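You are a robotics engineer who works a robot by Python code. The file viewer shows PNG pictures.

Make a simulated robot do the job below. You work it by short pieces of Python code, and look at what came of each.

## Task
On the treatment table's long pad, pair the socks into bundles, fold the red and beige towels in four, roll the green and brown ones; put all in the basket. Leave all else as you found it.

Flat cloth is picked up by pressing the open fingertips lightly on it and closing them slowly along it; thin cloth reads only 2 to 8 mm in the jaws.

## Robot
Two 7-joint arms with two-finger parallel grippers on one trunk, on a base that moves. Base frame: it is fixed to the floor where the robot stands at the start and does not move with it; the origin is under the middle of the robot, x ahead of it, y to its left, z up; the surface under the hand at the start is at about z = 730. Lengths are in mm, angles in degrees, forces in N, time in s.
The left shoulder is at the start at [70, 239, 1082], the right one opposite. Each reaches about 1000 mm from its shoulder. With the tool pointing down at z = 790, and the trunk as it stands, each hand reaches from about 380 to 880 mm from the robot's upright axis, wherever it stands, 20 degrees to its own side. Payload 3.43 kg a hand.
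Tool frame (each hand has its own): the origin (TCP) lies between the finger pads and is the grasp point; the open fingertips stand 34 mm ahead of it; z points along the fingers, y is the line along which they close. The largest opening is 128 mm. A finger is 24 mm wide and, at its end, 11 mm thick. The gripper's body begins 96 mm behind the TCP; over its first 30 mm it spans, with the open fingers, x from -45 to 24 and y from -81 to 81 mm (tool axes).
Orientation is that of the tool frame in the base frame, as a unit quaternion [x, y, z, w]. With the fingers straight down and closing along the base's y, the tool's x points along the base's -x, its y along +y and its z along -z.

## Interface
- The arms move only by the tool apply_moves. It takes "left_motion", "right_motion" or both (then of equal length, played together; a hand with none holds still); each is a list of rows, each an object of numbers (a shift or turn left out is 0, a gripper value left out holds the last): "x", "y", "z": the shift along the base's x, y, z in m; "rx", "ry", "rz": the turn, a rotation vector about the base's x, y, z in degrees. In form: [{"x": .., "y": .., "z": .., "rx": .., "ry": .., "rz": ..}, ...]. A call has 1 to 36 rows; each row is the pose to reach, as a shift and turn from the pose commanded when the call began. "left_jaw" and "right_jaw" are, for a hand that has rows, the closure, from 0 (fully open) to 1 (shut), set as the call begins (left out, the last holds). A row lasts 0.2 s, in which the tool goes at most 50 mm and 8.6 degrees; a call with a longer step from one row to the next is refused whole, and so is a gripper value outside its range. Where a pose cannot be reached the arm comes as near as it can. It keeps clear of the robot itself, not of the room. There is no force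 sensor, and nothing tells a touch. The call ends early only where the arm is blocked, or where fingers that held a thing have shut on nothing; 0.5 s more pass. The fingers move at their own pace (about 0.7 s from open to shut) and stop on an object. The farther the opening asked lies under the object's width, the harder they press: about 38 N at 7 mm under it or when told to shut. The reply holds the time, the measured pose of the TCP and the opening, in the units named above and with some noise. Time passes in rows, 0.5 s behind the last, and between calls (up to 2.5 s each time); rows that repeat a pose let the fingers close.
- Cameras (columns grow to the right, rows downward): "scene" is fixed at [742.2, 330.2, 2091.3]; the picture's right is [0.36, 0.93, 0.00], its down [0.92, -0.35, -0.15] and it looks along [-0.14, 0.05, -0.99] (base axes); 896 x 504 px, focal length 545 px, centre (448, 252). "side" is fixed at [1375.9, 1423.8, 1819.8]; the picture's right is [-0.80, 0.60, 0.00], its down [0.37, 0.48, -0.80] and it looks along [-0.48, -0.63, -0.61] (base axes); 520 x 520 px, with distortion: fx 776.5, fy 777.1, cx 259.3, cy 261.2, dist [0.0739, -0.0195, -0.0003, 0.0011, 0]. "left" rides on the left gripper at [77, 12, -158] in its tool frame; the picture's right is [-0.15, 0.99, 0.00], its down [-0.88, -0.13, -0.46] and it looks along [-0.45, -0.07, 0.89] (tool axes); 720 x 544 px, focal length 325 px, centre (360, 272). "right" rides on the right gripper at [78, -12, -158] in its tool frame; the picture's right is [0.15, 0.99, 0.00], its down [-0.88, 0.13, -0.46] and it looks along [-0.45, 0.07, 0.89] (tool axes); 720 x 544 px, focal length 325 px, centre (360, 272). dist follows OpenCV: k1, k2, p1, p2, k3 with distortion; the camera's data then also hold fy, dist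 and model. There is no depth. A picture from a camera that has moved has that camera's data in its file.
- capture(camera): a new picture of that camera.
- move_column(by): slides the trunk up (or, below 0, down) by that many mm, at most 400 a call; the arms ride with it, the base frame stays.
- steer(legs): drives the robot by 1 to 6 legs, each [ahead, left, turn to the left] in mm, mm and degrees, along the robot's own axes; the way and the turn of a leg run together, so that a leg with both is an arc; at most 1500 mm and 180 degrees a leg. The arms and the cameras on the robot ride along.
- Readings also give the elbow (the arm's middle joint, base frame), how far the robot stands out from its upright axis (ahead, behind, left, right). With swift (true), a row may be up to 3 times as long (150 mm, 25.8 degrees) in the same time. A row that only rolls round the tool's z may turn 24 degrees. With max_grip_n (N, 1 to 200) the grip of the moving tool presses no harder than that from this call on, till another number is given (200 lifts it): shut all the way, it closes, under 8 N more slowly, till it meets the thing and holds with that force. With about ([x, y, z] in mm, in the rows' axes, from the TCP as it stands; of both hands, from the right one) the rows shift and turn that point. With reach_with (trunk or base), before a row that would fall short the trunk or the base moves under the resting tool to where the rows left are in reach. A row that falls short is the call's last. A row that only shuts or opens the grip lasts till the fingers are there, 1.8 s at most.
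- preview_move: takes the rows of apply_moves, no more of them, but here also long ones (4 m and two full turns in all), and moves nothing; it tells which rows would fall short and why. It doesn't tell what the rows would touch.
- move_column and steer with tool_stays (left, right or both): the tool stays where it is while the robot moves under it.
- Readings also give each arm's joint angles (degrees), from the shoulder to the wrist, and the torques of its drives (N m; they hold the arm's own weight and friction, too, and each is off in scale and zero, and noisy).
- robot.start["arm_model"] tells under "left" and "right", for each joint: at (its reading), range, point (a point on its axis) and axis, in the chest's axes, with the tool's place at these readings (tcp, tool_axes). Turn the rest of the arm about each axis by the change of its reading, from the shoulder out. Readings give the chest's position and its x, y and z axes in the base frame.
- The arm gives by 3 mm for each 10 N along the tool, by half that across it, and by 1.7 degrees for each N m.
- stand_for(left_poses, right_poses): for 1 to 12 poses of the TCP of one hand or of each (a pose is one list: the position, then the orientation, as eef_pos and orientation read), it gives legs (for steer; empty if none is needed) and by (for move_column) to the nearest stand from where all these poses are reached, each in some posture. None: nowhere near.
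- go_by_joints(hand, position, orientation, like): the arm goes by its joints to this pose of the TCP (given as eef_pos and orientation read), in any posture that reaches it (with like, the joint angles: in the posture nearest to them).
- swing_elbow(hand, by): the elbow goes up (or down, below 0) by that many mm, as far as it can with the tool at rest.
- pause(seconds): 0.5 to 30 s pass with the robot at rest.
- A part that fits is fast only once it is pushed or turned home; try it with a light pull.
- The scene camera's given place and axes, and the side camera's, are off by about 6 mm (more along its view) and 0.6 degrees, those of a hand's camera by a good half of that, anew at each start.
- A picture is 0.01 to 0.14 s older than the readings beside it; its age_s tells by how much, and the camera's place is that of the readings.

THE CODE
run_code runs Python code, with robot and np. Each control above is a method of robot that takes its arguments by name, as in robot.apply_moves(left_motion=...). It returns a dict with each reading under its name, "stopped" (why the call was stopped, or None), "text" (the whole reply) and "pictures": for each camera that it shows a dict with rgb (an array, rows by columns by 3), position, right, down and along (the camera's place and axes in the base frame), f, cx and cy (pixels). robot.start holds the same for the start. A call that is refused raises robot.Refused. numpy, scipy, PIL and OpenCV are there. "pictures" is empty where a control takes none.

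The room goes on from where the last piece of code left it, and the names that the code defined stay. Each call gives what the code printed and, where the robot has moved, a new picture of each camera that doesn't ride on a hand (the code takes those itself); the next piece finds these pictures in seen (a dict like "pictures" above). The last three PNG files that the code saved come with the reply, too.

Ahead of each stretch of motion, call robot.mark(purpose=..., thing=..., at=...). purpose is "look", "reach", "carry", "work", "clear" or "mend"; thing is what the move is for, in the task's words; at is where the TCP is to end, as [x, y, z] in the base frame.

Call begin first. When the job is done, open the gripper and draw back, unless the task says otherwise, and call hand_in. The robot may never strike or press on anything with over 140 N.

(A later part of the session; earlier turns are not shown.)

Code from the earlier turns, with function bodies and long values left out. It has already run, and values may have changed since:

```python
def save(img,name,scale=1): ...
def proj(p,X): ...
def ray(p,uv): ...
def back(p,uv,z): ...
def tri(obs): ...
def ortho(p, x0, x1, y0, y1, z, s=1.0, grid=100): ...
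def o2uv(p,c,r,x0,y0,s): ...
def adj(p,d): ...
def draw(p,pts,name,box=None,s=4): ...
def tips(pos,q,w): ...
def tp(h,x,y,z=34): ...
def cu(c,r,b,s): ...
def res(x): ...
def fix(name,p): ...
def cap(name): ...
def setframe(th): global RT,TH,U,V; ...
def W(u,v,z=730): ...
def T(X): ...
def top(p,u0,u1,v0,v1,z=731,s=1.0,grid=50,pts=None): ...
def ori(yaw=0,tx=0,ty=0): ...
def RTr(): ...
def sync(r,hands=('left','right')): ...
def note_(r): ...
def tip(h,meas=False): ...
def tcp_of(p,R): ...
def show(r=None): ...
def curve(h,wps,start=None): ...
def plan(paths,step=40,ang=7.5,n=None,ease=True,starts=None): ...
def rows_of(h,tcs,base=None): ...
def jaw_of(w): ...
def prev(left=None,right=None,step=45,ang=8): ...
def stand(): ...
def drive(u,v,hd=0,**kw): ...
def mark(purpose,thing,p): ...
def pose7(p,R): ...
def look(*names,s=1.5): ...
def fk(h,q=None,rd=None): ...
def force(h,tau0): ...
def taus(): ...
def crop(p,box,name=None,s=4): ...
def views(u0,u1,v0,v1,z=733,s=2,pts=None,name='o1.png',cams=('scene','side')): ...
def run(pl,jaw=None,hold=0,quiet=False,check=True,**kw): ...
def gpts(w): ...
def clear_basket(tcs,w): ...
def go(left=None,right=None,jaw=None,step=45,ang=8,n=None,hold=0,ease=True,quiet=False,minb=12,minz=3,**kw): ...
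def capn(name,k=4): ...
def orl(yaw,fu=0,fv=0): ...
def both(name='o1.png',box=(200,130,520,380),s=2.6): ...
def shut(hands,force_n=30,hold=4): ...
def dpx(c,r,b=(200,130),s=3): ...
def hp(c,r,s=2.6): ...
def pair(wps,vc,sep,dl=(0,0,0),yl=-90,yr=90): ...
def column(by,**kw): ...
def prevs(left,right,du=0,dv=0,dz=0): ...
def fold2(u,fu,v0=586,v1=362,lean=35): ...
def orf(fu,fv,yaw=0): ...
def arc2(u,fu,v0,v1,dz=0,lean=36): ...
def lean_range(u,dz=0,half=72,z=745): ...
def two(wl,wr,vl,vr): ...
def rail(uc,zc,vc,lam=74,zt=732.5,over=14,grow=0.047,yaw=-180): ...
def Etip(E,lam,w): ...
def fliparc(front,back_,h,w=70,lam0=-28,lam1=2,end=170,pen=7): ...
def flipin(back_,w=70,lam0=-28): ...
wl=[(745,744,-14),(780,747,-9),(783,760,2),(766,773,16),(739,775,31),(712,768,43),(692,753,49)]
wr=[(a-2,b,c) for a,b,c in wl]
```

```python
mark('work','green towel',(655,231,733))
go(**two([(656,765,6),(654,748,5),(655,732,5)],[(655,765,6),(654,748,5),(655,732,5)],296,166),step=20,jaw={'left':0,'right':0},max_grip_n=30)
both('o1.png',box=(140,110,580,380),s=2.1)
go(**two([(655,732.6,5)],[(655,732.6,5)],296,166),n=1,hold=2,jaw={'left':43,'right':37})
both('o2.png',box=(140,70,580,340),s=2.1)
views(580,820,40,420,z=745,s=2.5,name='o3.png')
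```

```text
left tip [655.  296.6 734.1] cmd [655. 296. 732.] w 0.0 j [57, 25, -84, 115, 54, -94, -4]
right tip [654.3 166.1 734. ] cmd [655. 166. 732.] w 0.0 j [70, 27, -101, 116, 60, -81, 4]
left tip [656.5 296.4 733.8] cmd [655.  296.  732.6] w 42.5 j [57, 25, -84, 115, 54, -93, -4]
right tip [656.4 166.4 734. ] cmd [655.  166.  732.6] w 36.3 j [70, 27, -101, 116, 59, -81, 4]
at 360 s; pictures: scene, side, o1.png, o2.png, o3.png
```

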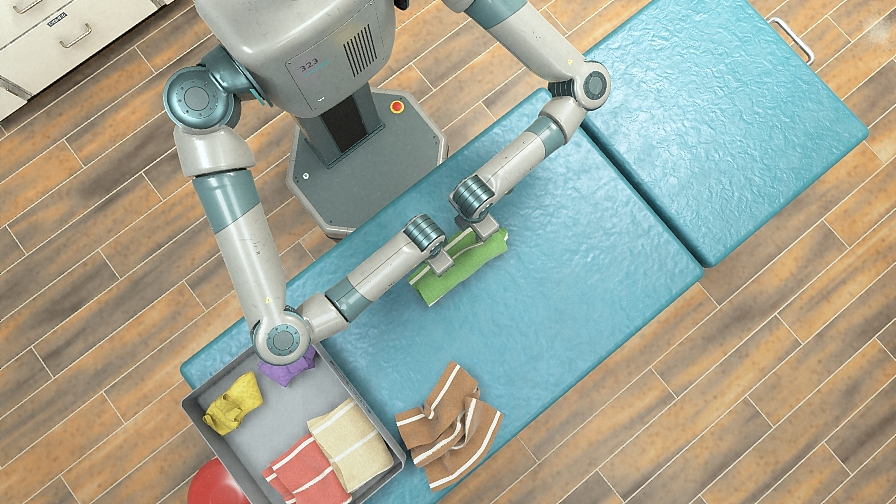

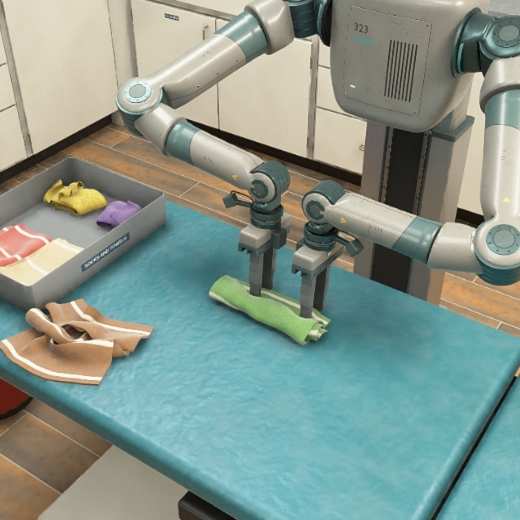

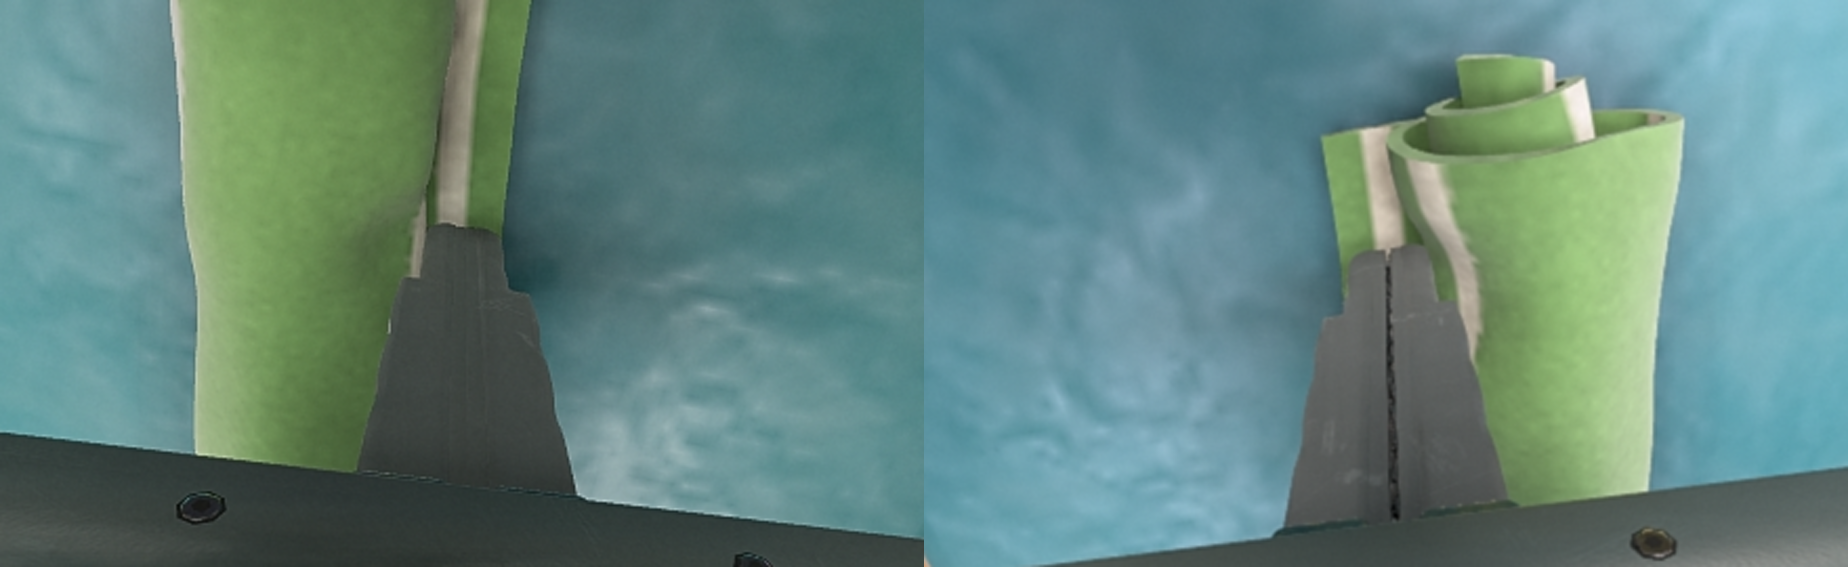

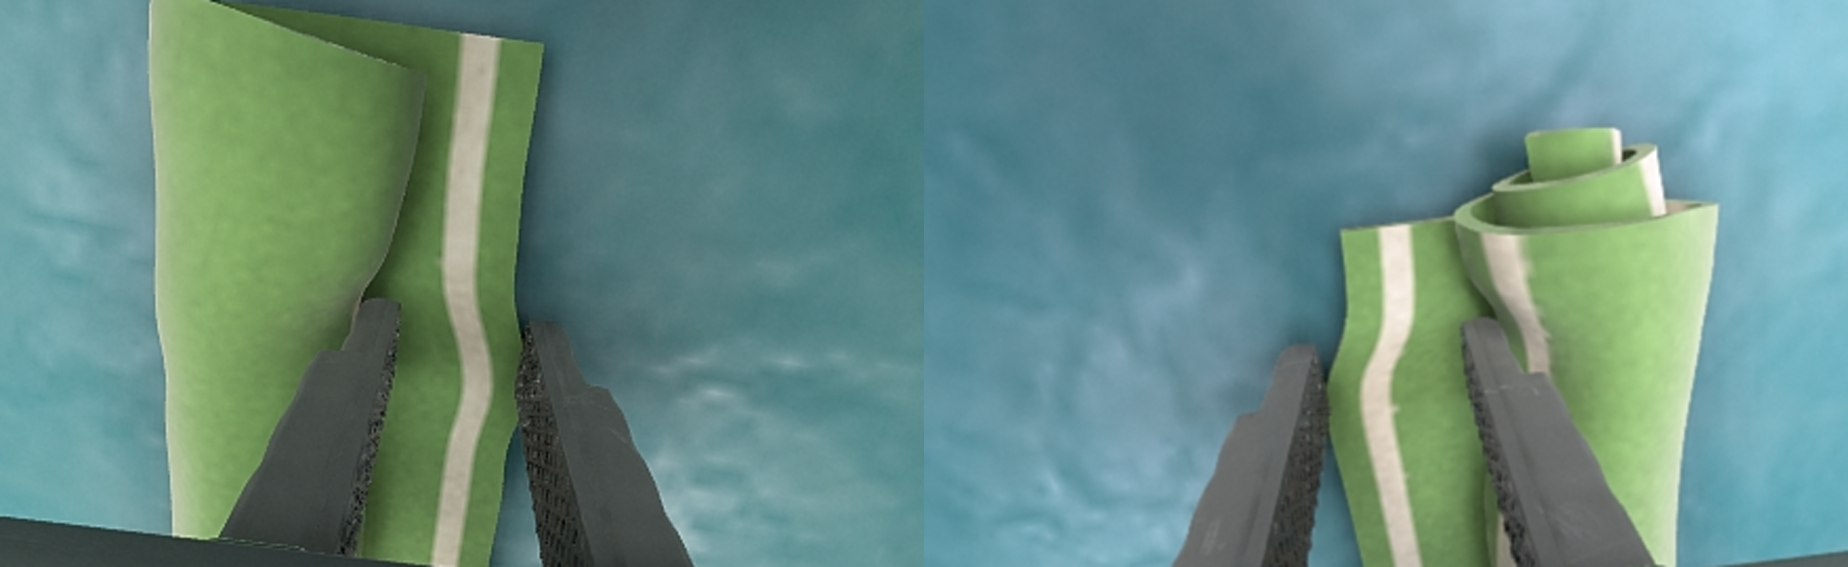

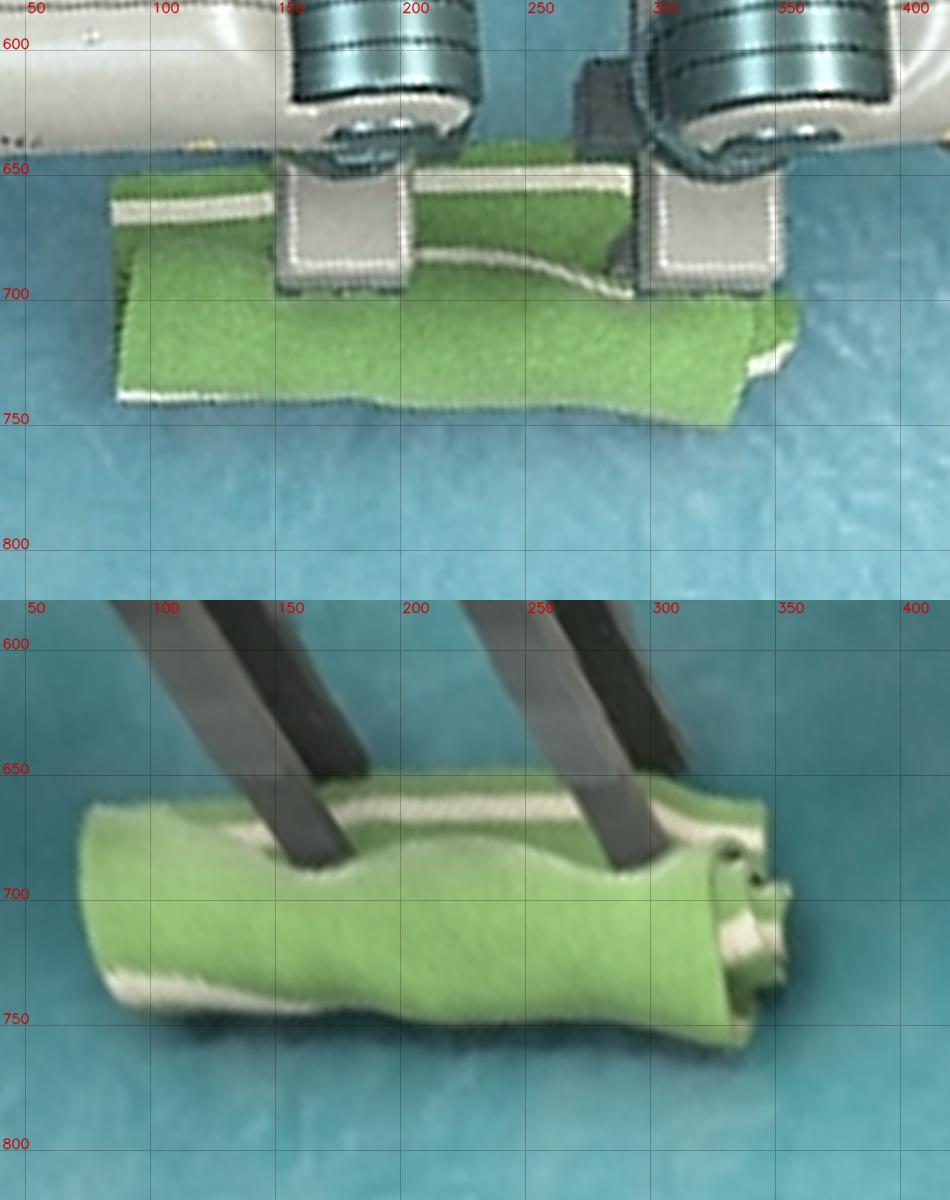

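```python
mark('work','green towel',(669,215,733))
go(left=[((655,296,738),orl(-90,5)),((657,292,746),orl(-90,5))],right=[((654,166,738),orl(90,5)),((652,158,746),orl(90,5))],n=2,quiet=True)
go(**two([(668,744,5),(672,732,5)],[(662,744,5),(666,732,5)],284,138),n=4,jaw={'left':0,'right':0},quiet=True)
both('o1.png',box=(140,110,580,380),s=2.1)
go(**two([(672,732.3,5)],[(666,732.3,5)],284,138),n=1,hold=1,jaw={'left':22,'right':26})
both('o2.png',box=(140,70,580,340),s=2.1)
views(580,820,40,420,z=745,s=2.5,name='o3.png')
```

```text
left tip [673.4 284.  734.1] cmd [672.  284.  732.3] w 21.8 j [58, 23, -84, 111, 56, -93, -6]
right tip [667.5 138.  734.3] cmd [666.  138.  732.3] w 25.7 j [71, 30, -101, 116, 60, -79, 0]
at 363 s; pictures: scene, side, o1.png, o2.png, o3.png
```

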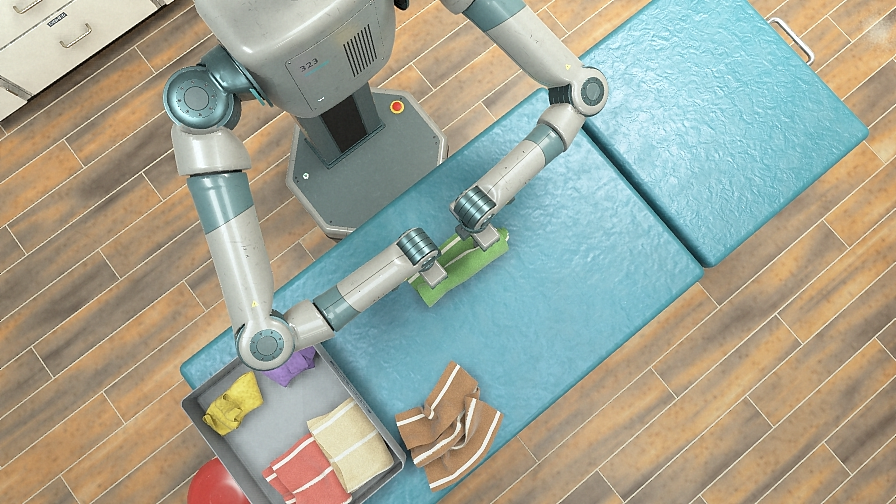

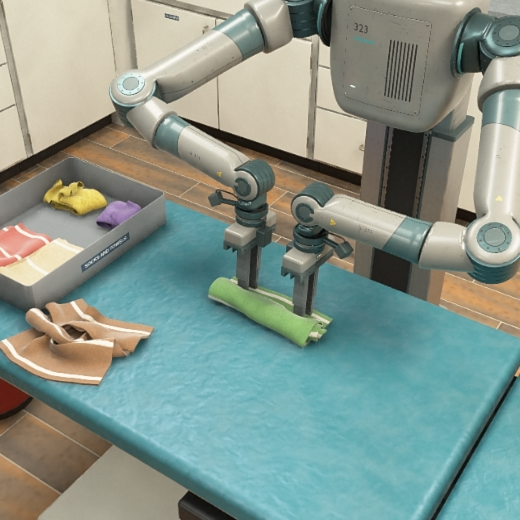

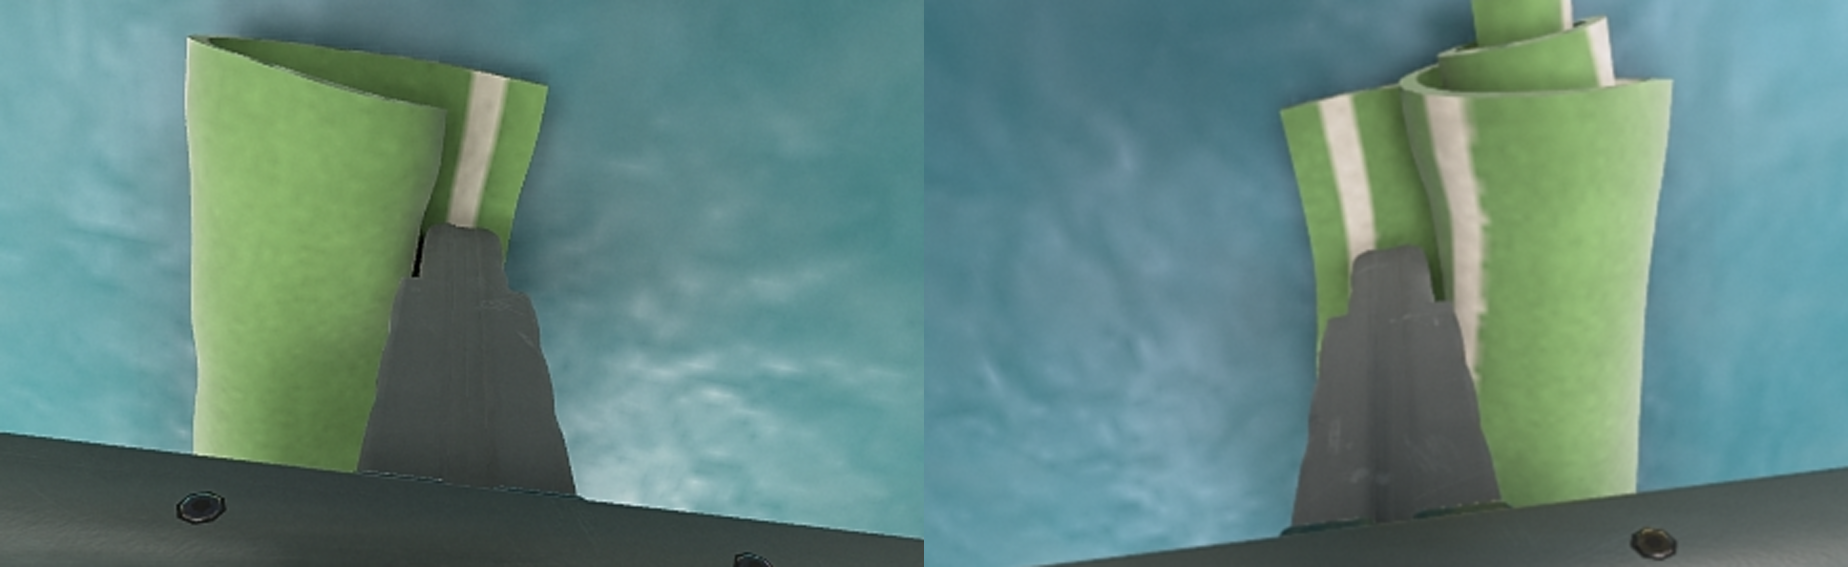

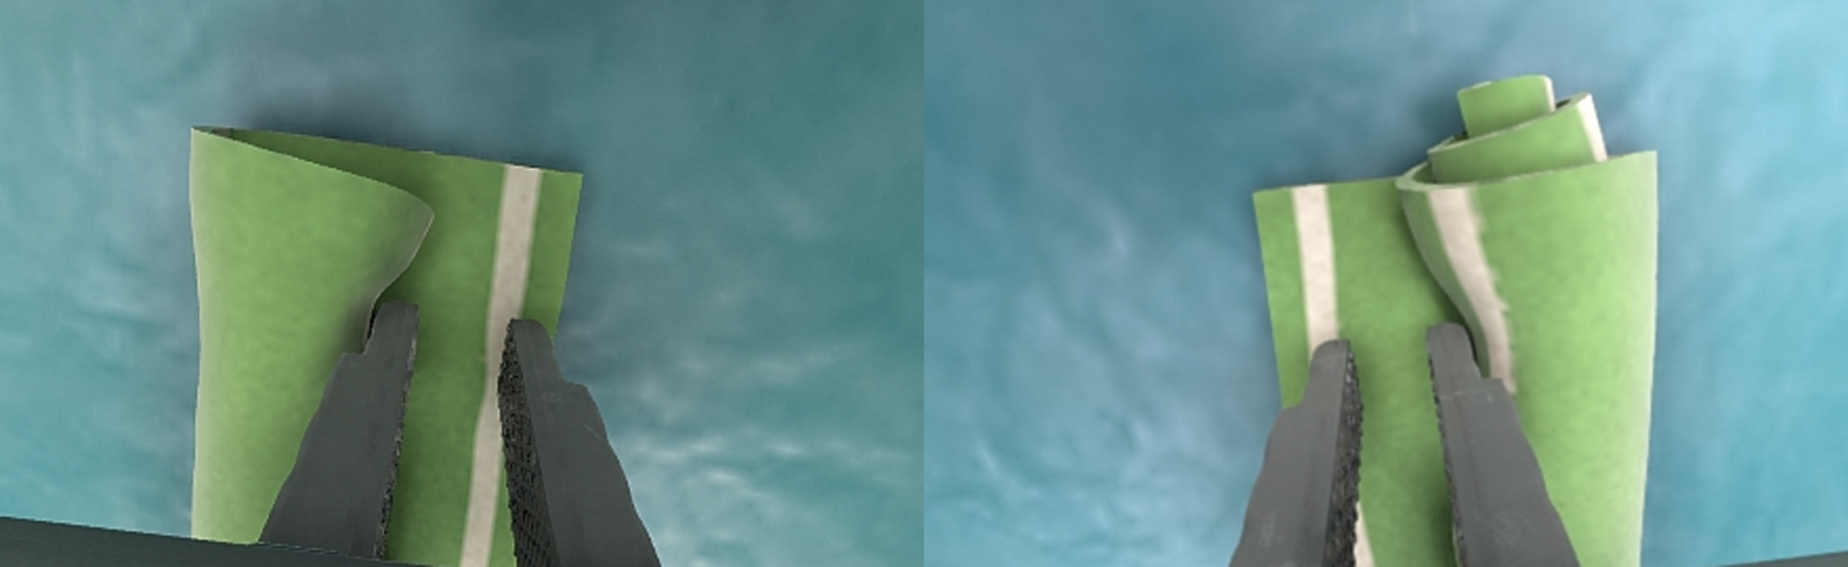

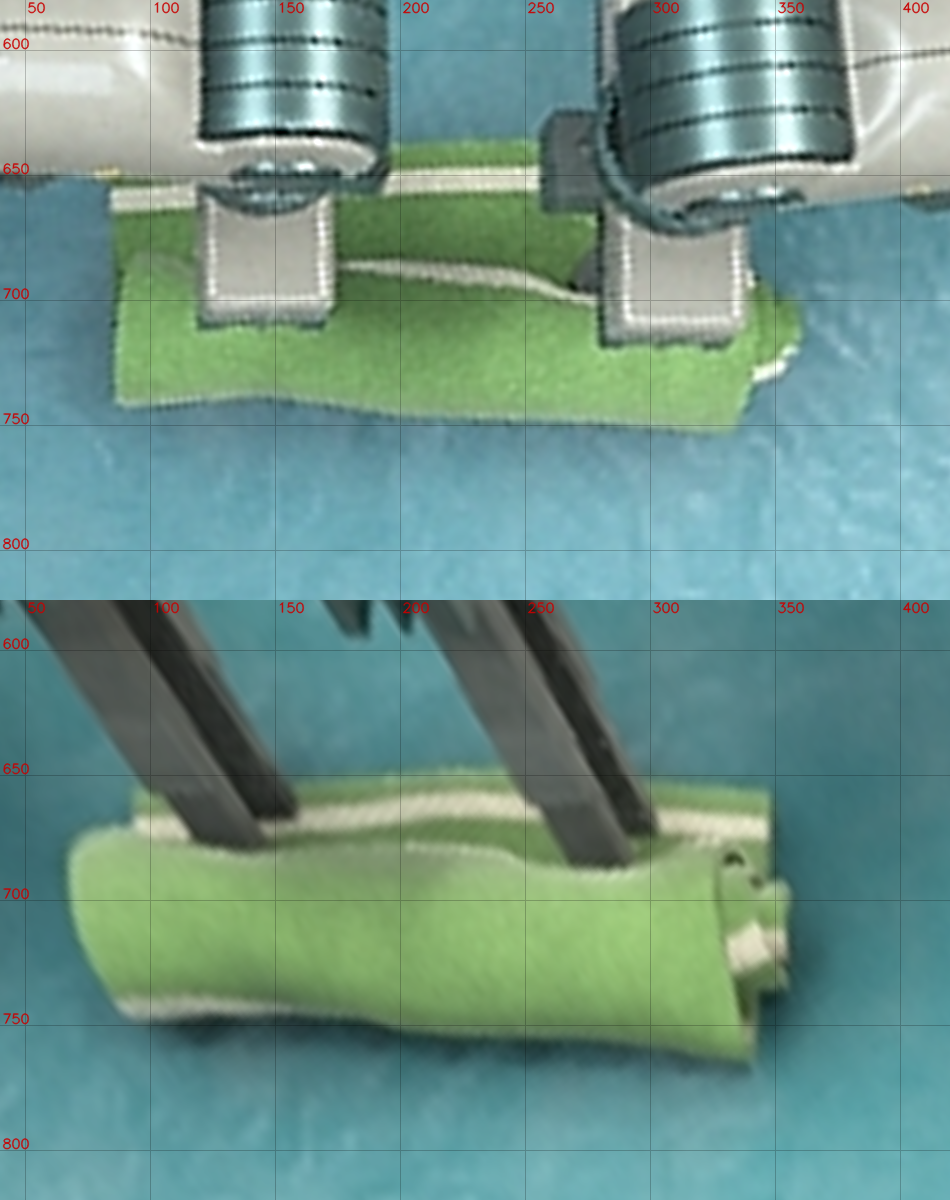

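```python
mark('reach','green towel',(734,219,738))
go(**two([(668,752,5),(678,786,0),(722,790,-14),(739,768,-18),(737,738.5,-18)],[(662,752,5),(672,786,0),(716,790,-14),(733,768,-18),(731,738.5,-18)],286,148),jaw={'left':38,'right':35},step=30)
both('o1.png',box=(140,70,580,340),s=2.1)
mark('work','green towel',(734,219,738))
shut(['left','right'],force_n=20)
both('o2.png',box=(140,70,580,340),s=2.1)
views(580,820,40,420,z=745,s=2.5,name='o3.png')
```

```text
left tip [736.8 286.1 741.6] cmd [737.  286.  738.5] w 38.2 j [63, 15, -79, 77, 80, -97, -30]
right tip [731.  148.  741.2] cmd [731.  148.  738.5] w 34.7 j [73, 21, -95, 82, 91, -85, -30]
left tip [737.  285.2 743. ] cmd [737.  286.  738.5] w 16.4 j [63, 15, -78, 76, 80, -97, -31]
right tip [730.9 149.3 742.9] cmd [731.  148.  738.5] w 15.6 j [73, 21, -95, 81, 92, -86, -30]
at 368 s; pictures: scene, side, o1.png, o2.png, o3.png
```

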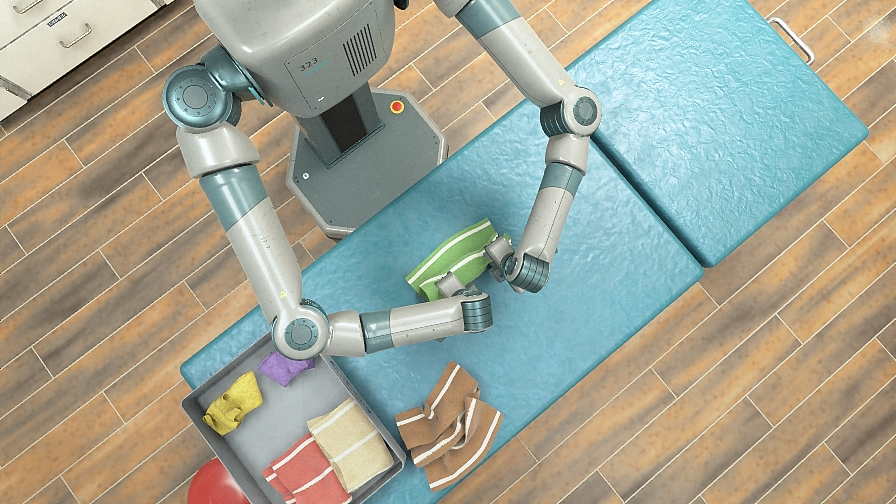

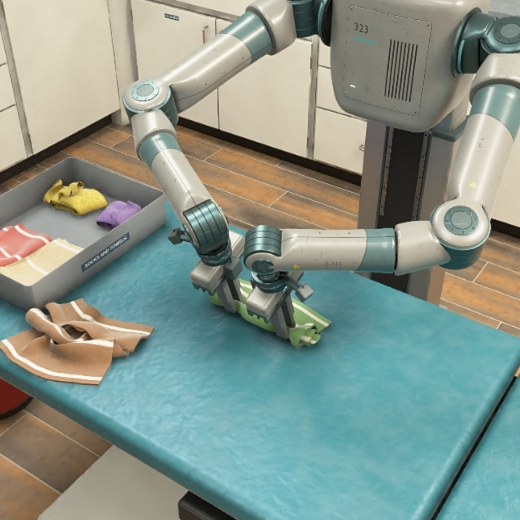

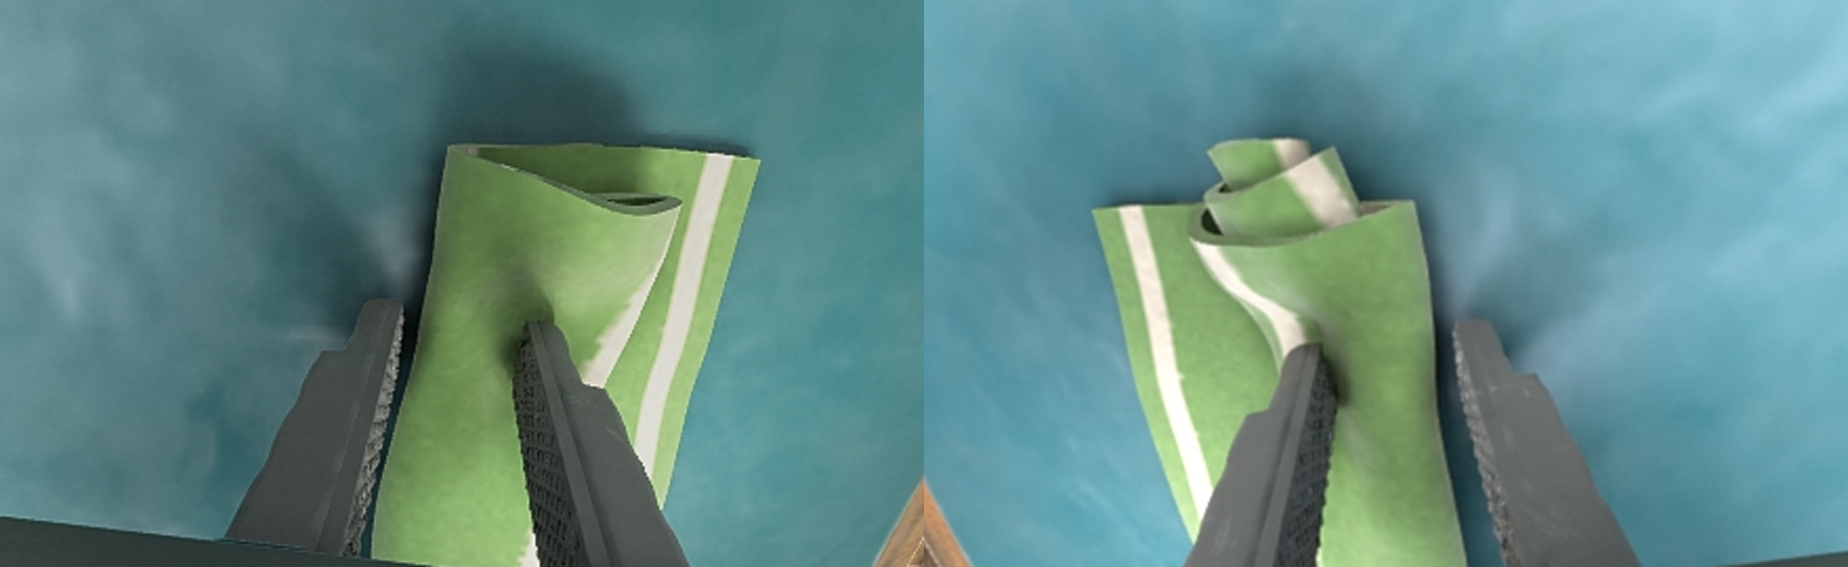

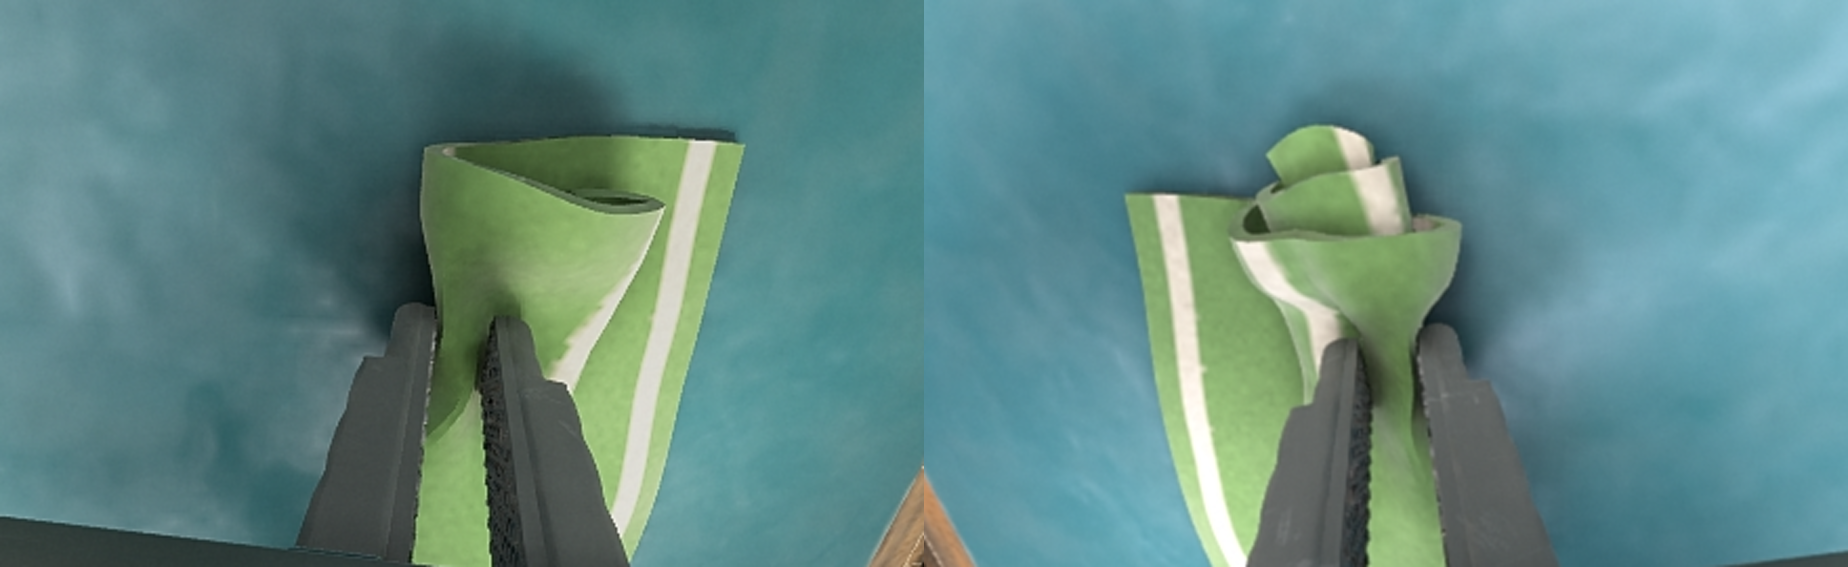

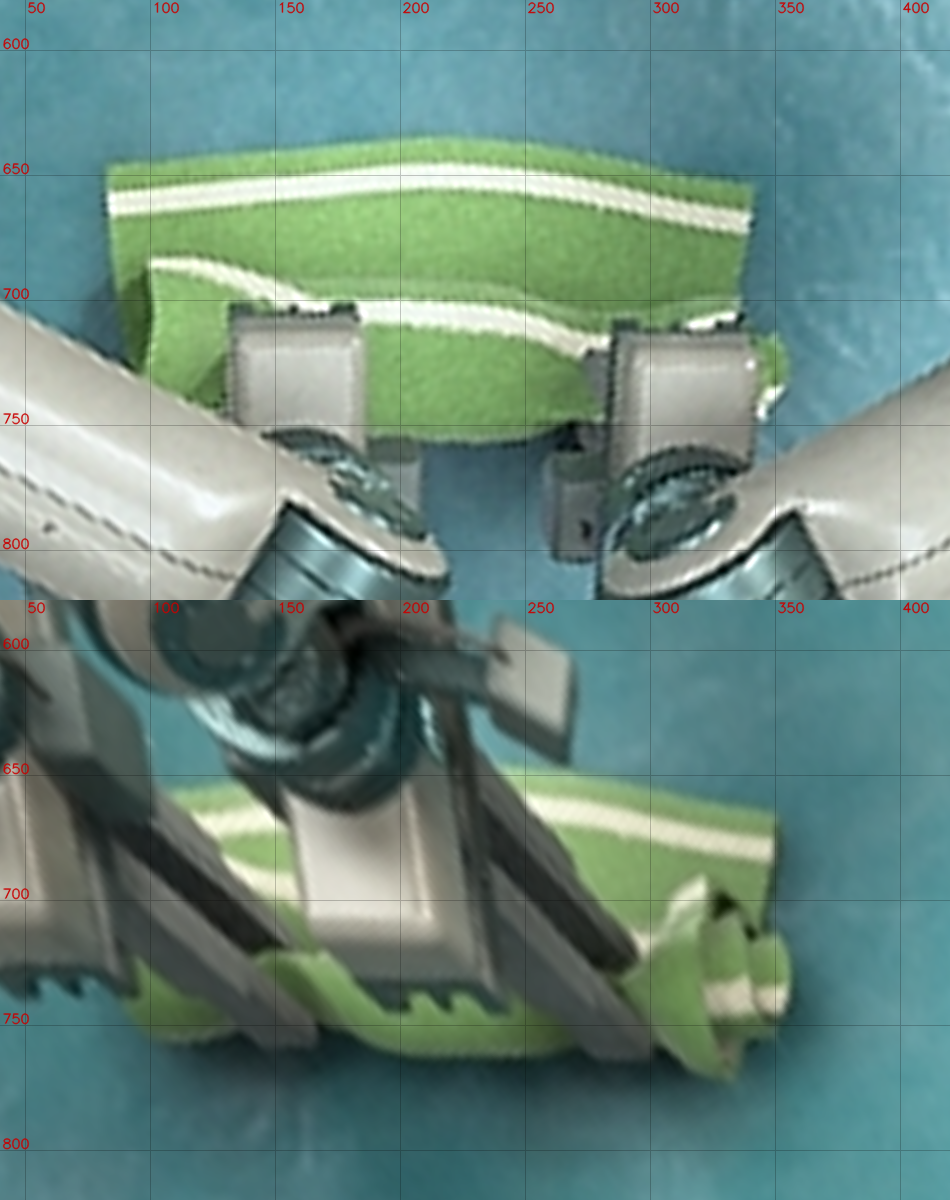

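```python
mark('work','green towel',(694,217,754))
wl=[(748,745,-16),(770,749,-10),(770,760,2),(756,770,16),(735,772,31),(714,766,43),(698,754,49)]
wr=[(742,745,-16),(765,749,-10),(765,761,2),(750,772,16),(728,774,31),(707,767,43),(690,754,49)]
go(**two(wl,wr,286,148),step=25,ang=8)
both('o2.png',box=(200,80,540,330),s=2.7)
views(580,820,40,420,z=745,s=2.5,name='o1.png')
save(crop(cap('side'),(170,240,390,400),s=6),'o3.png')
```

```text
left tip [698.7 286.1 754.4] cmd [698. 286. 754.] w 11.7 j [53, 23, -103, 125, -1, -102, 12]
right tip [689.8 148.1 753.4] cmd [690. 148. 754.] w 10.1 j [63, 26, -117, 129, 1, -100, 24]
at 371 s; pictures: scene, side, o2.png, o1.png, o3.png
```

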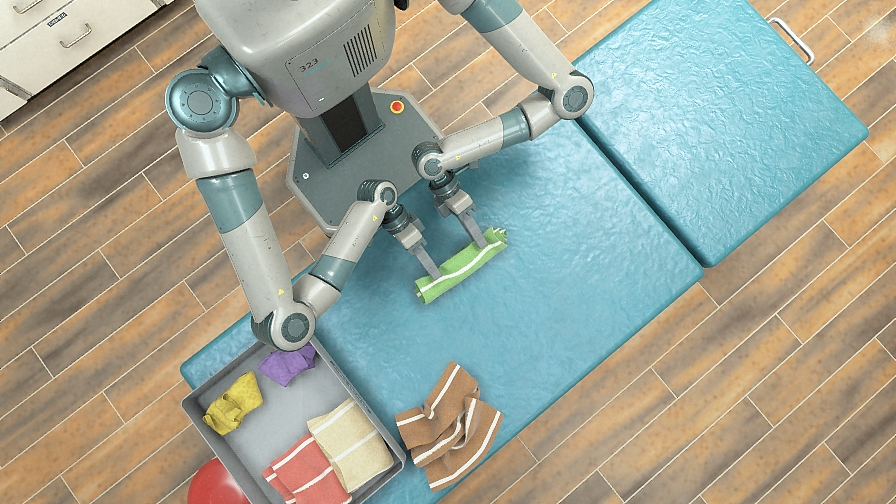

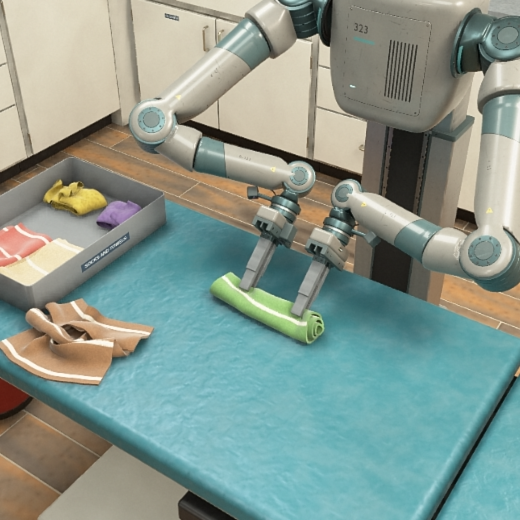

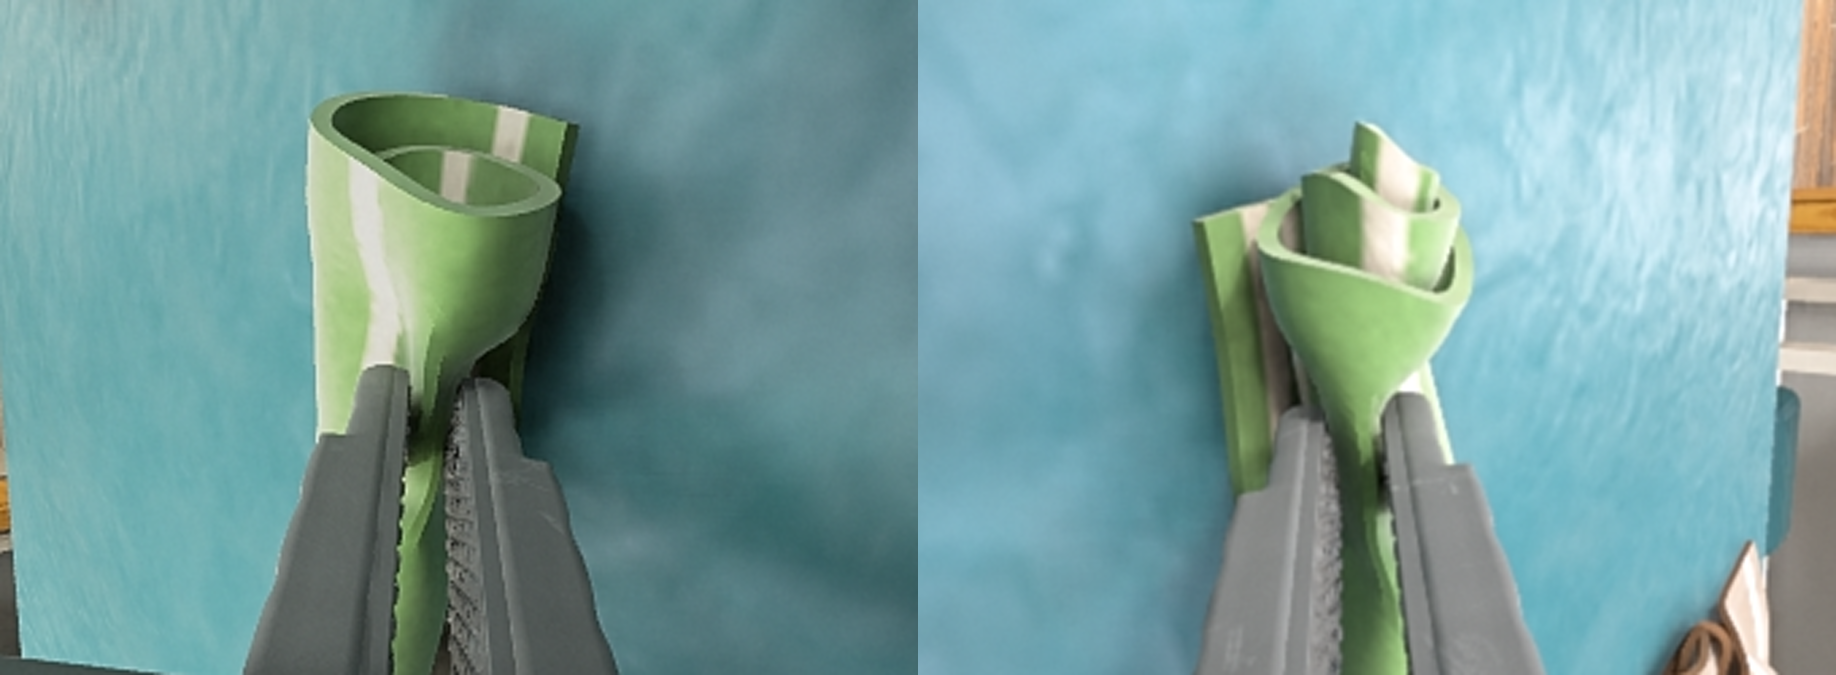

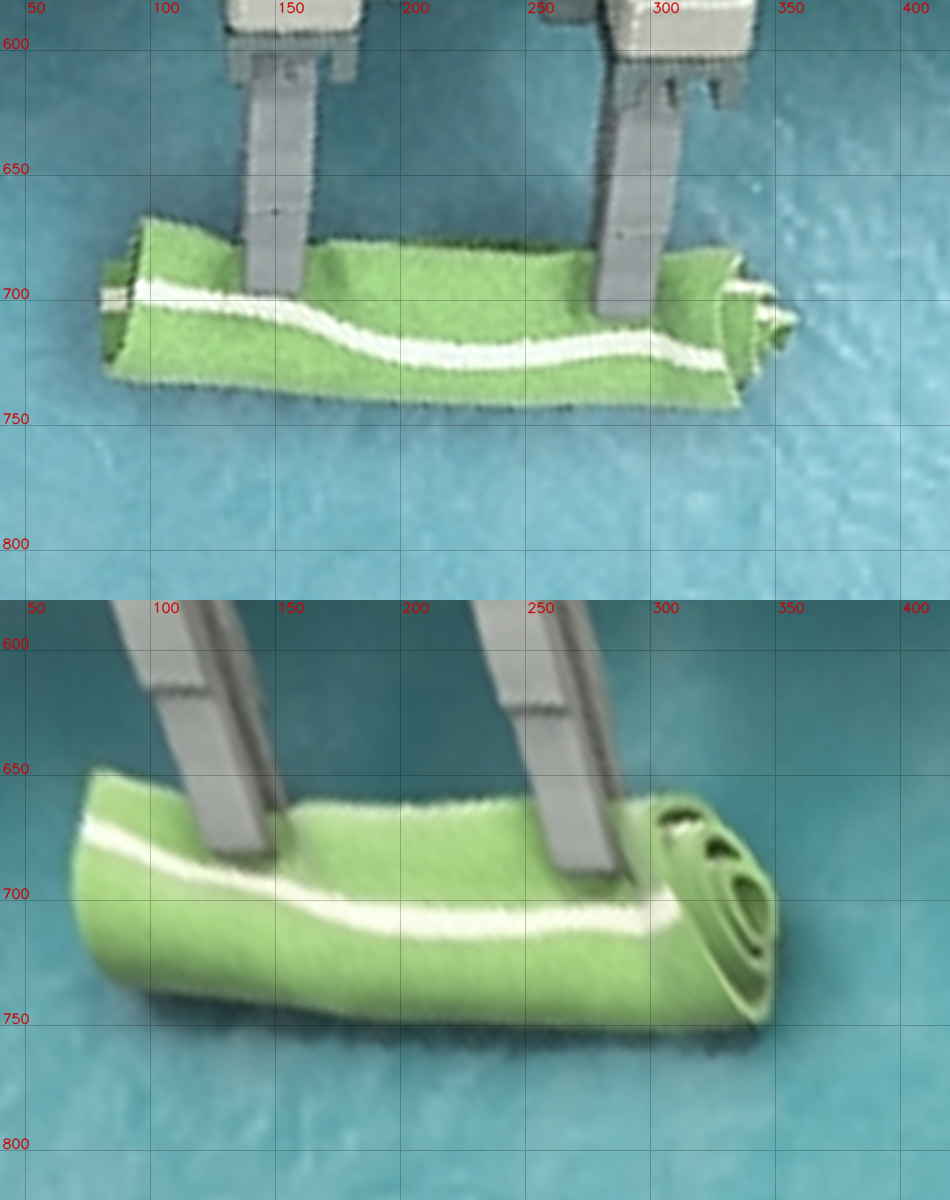

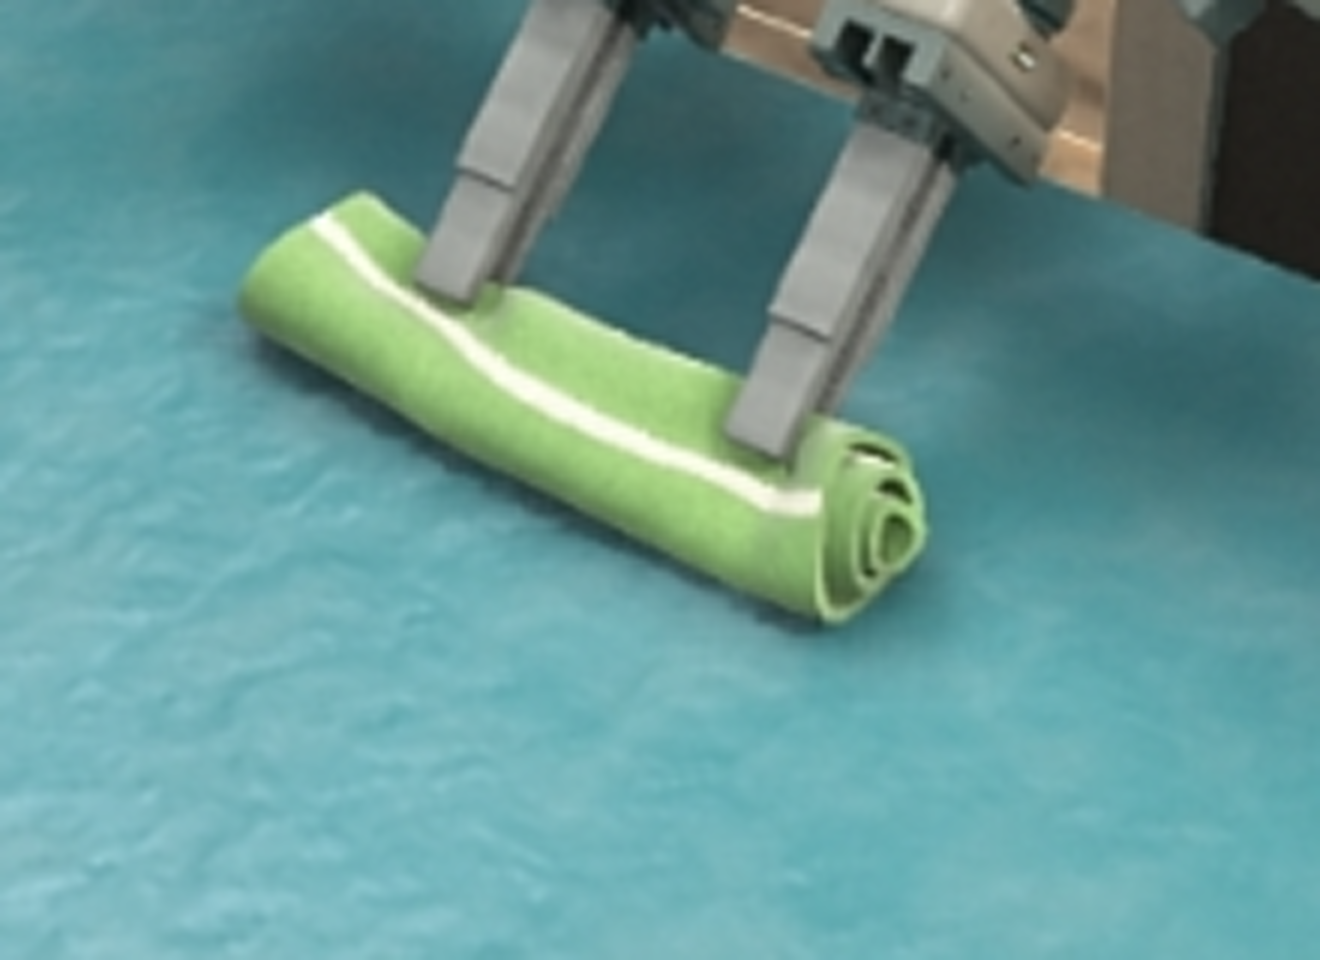

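```python
mark('work','green towel',(688,217,752))
go(**two([(690,752,48)],[(684,752,48)],286,148),n=1,quiet=True)
mark('clear','green towel',(690,217,805))
go(**two([(690,752,48)],[(684,752,48)],286,148),n=1,hold=1,jaw={'left':25,'right':24},quiet=True)
go(left=[((679,286,758),orl(-90,40)),((671,288,776),orl(-90,28)),((690,345,830),orl(-90,14)),((720,400,880),orl(-90,8))],
   right=[((673,148,758),orl(90,40)),((665,149,776),orl(90,28)),((682,175,802),orl(90,12)),((700,212,806),orl(90,0))],step=30)
save(crop(cap('right'),(160,40,560,380),s=3),'o2.png')
views(580,820,40,420,z=748,s=2.5,name='o1.png')
save(crop(cap('side'),(170,240,390,400),s=6),'o3.png')
```

```text
left tip [720.4 400.8 879.8] cmd [720. 400. 880.] w 25.0 j [69, 38, -74, 120, 70, -99, -13]
right tip [700.1 213.  804.7] cmd [700. 212. 806.] w 24.6 j [76, 20, -93, 106, 75, -86, -4]
at 381 s; pictures: scene, side, o2.png, o1.png, o3.png
```

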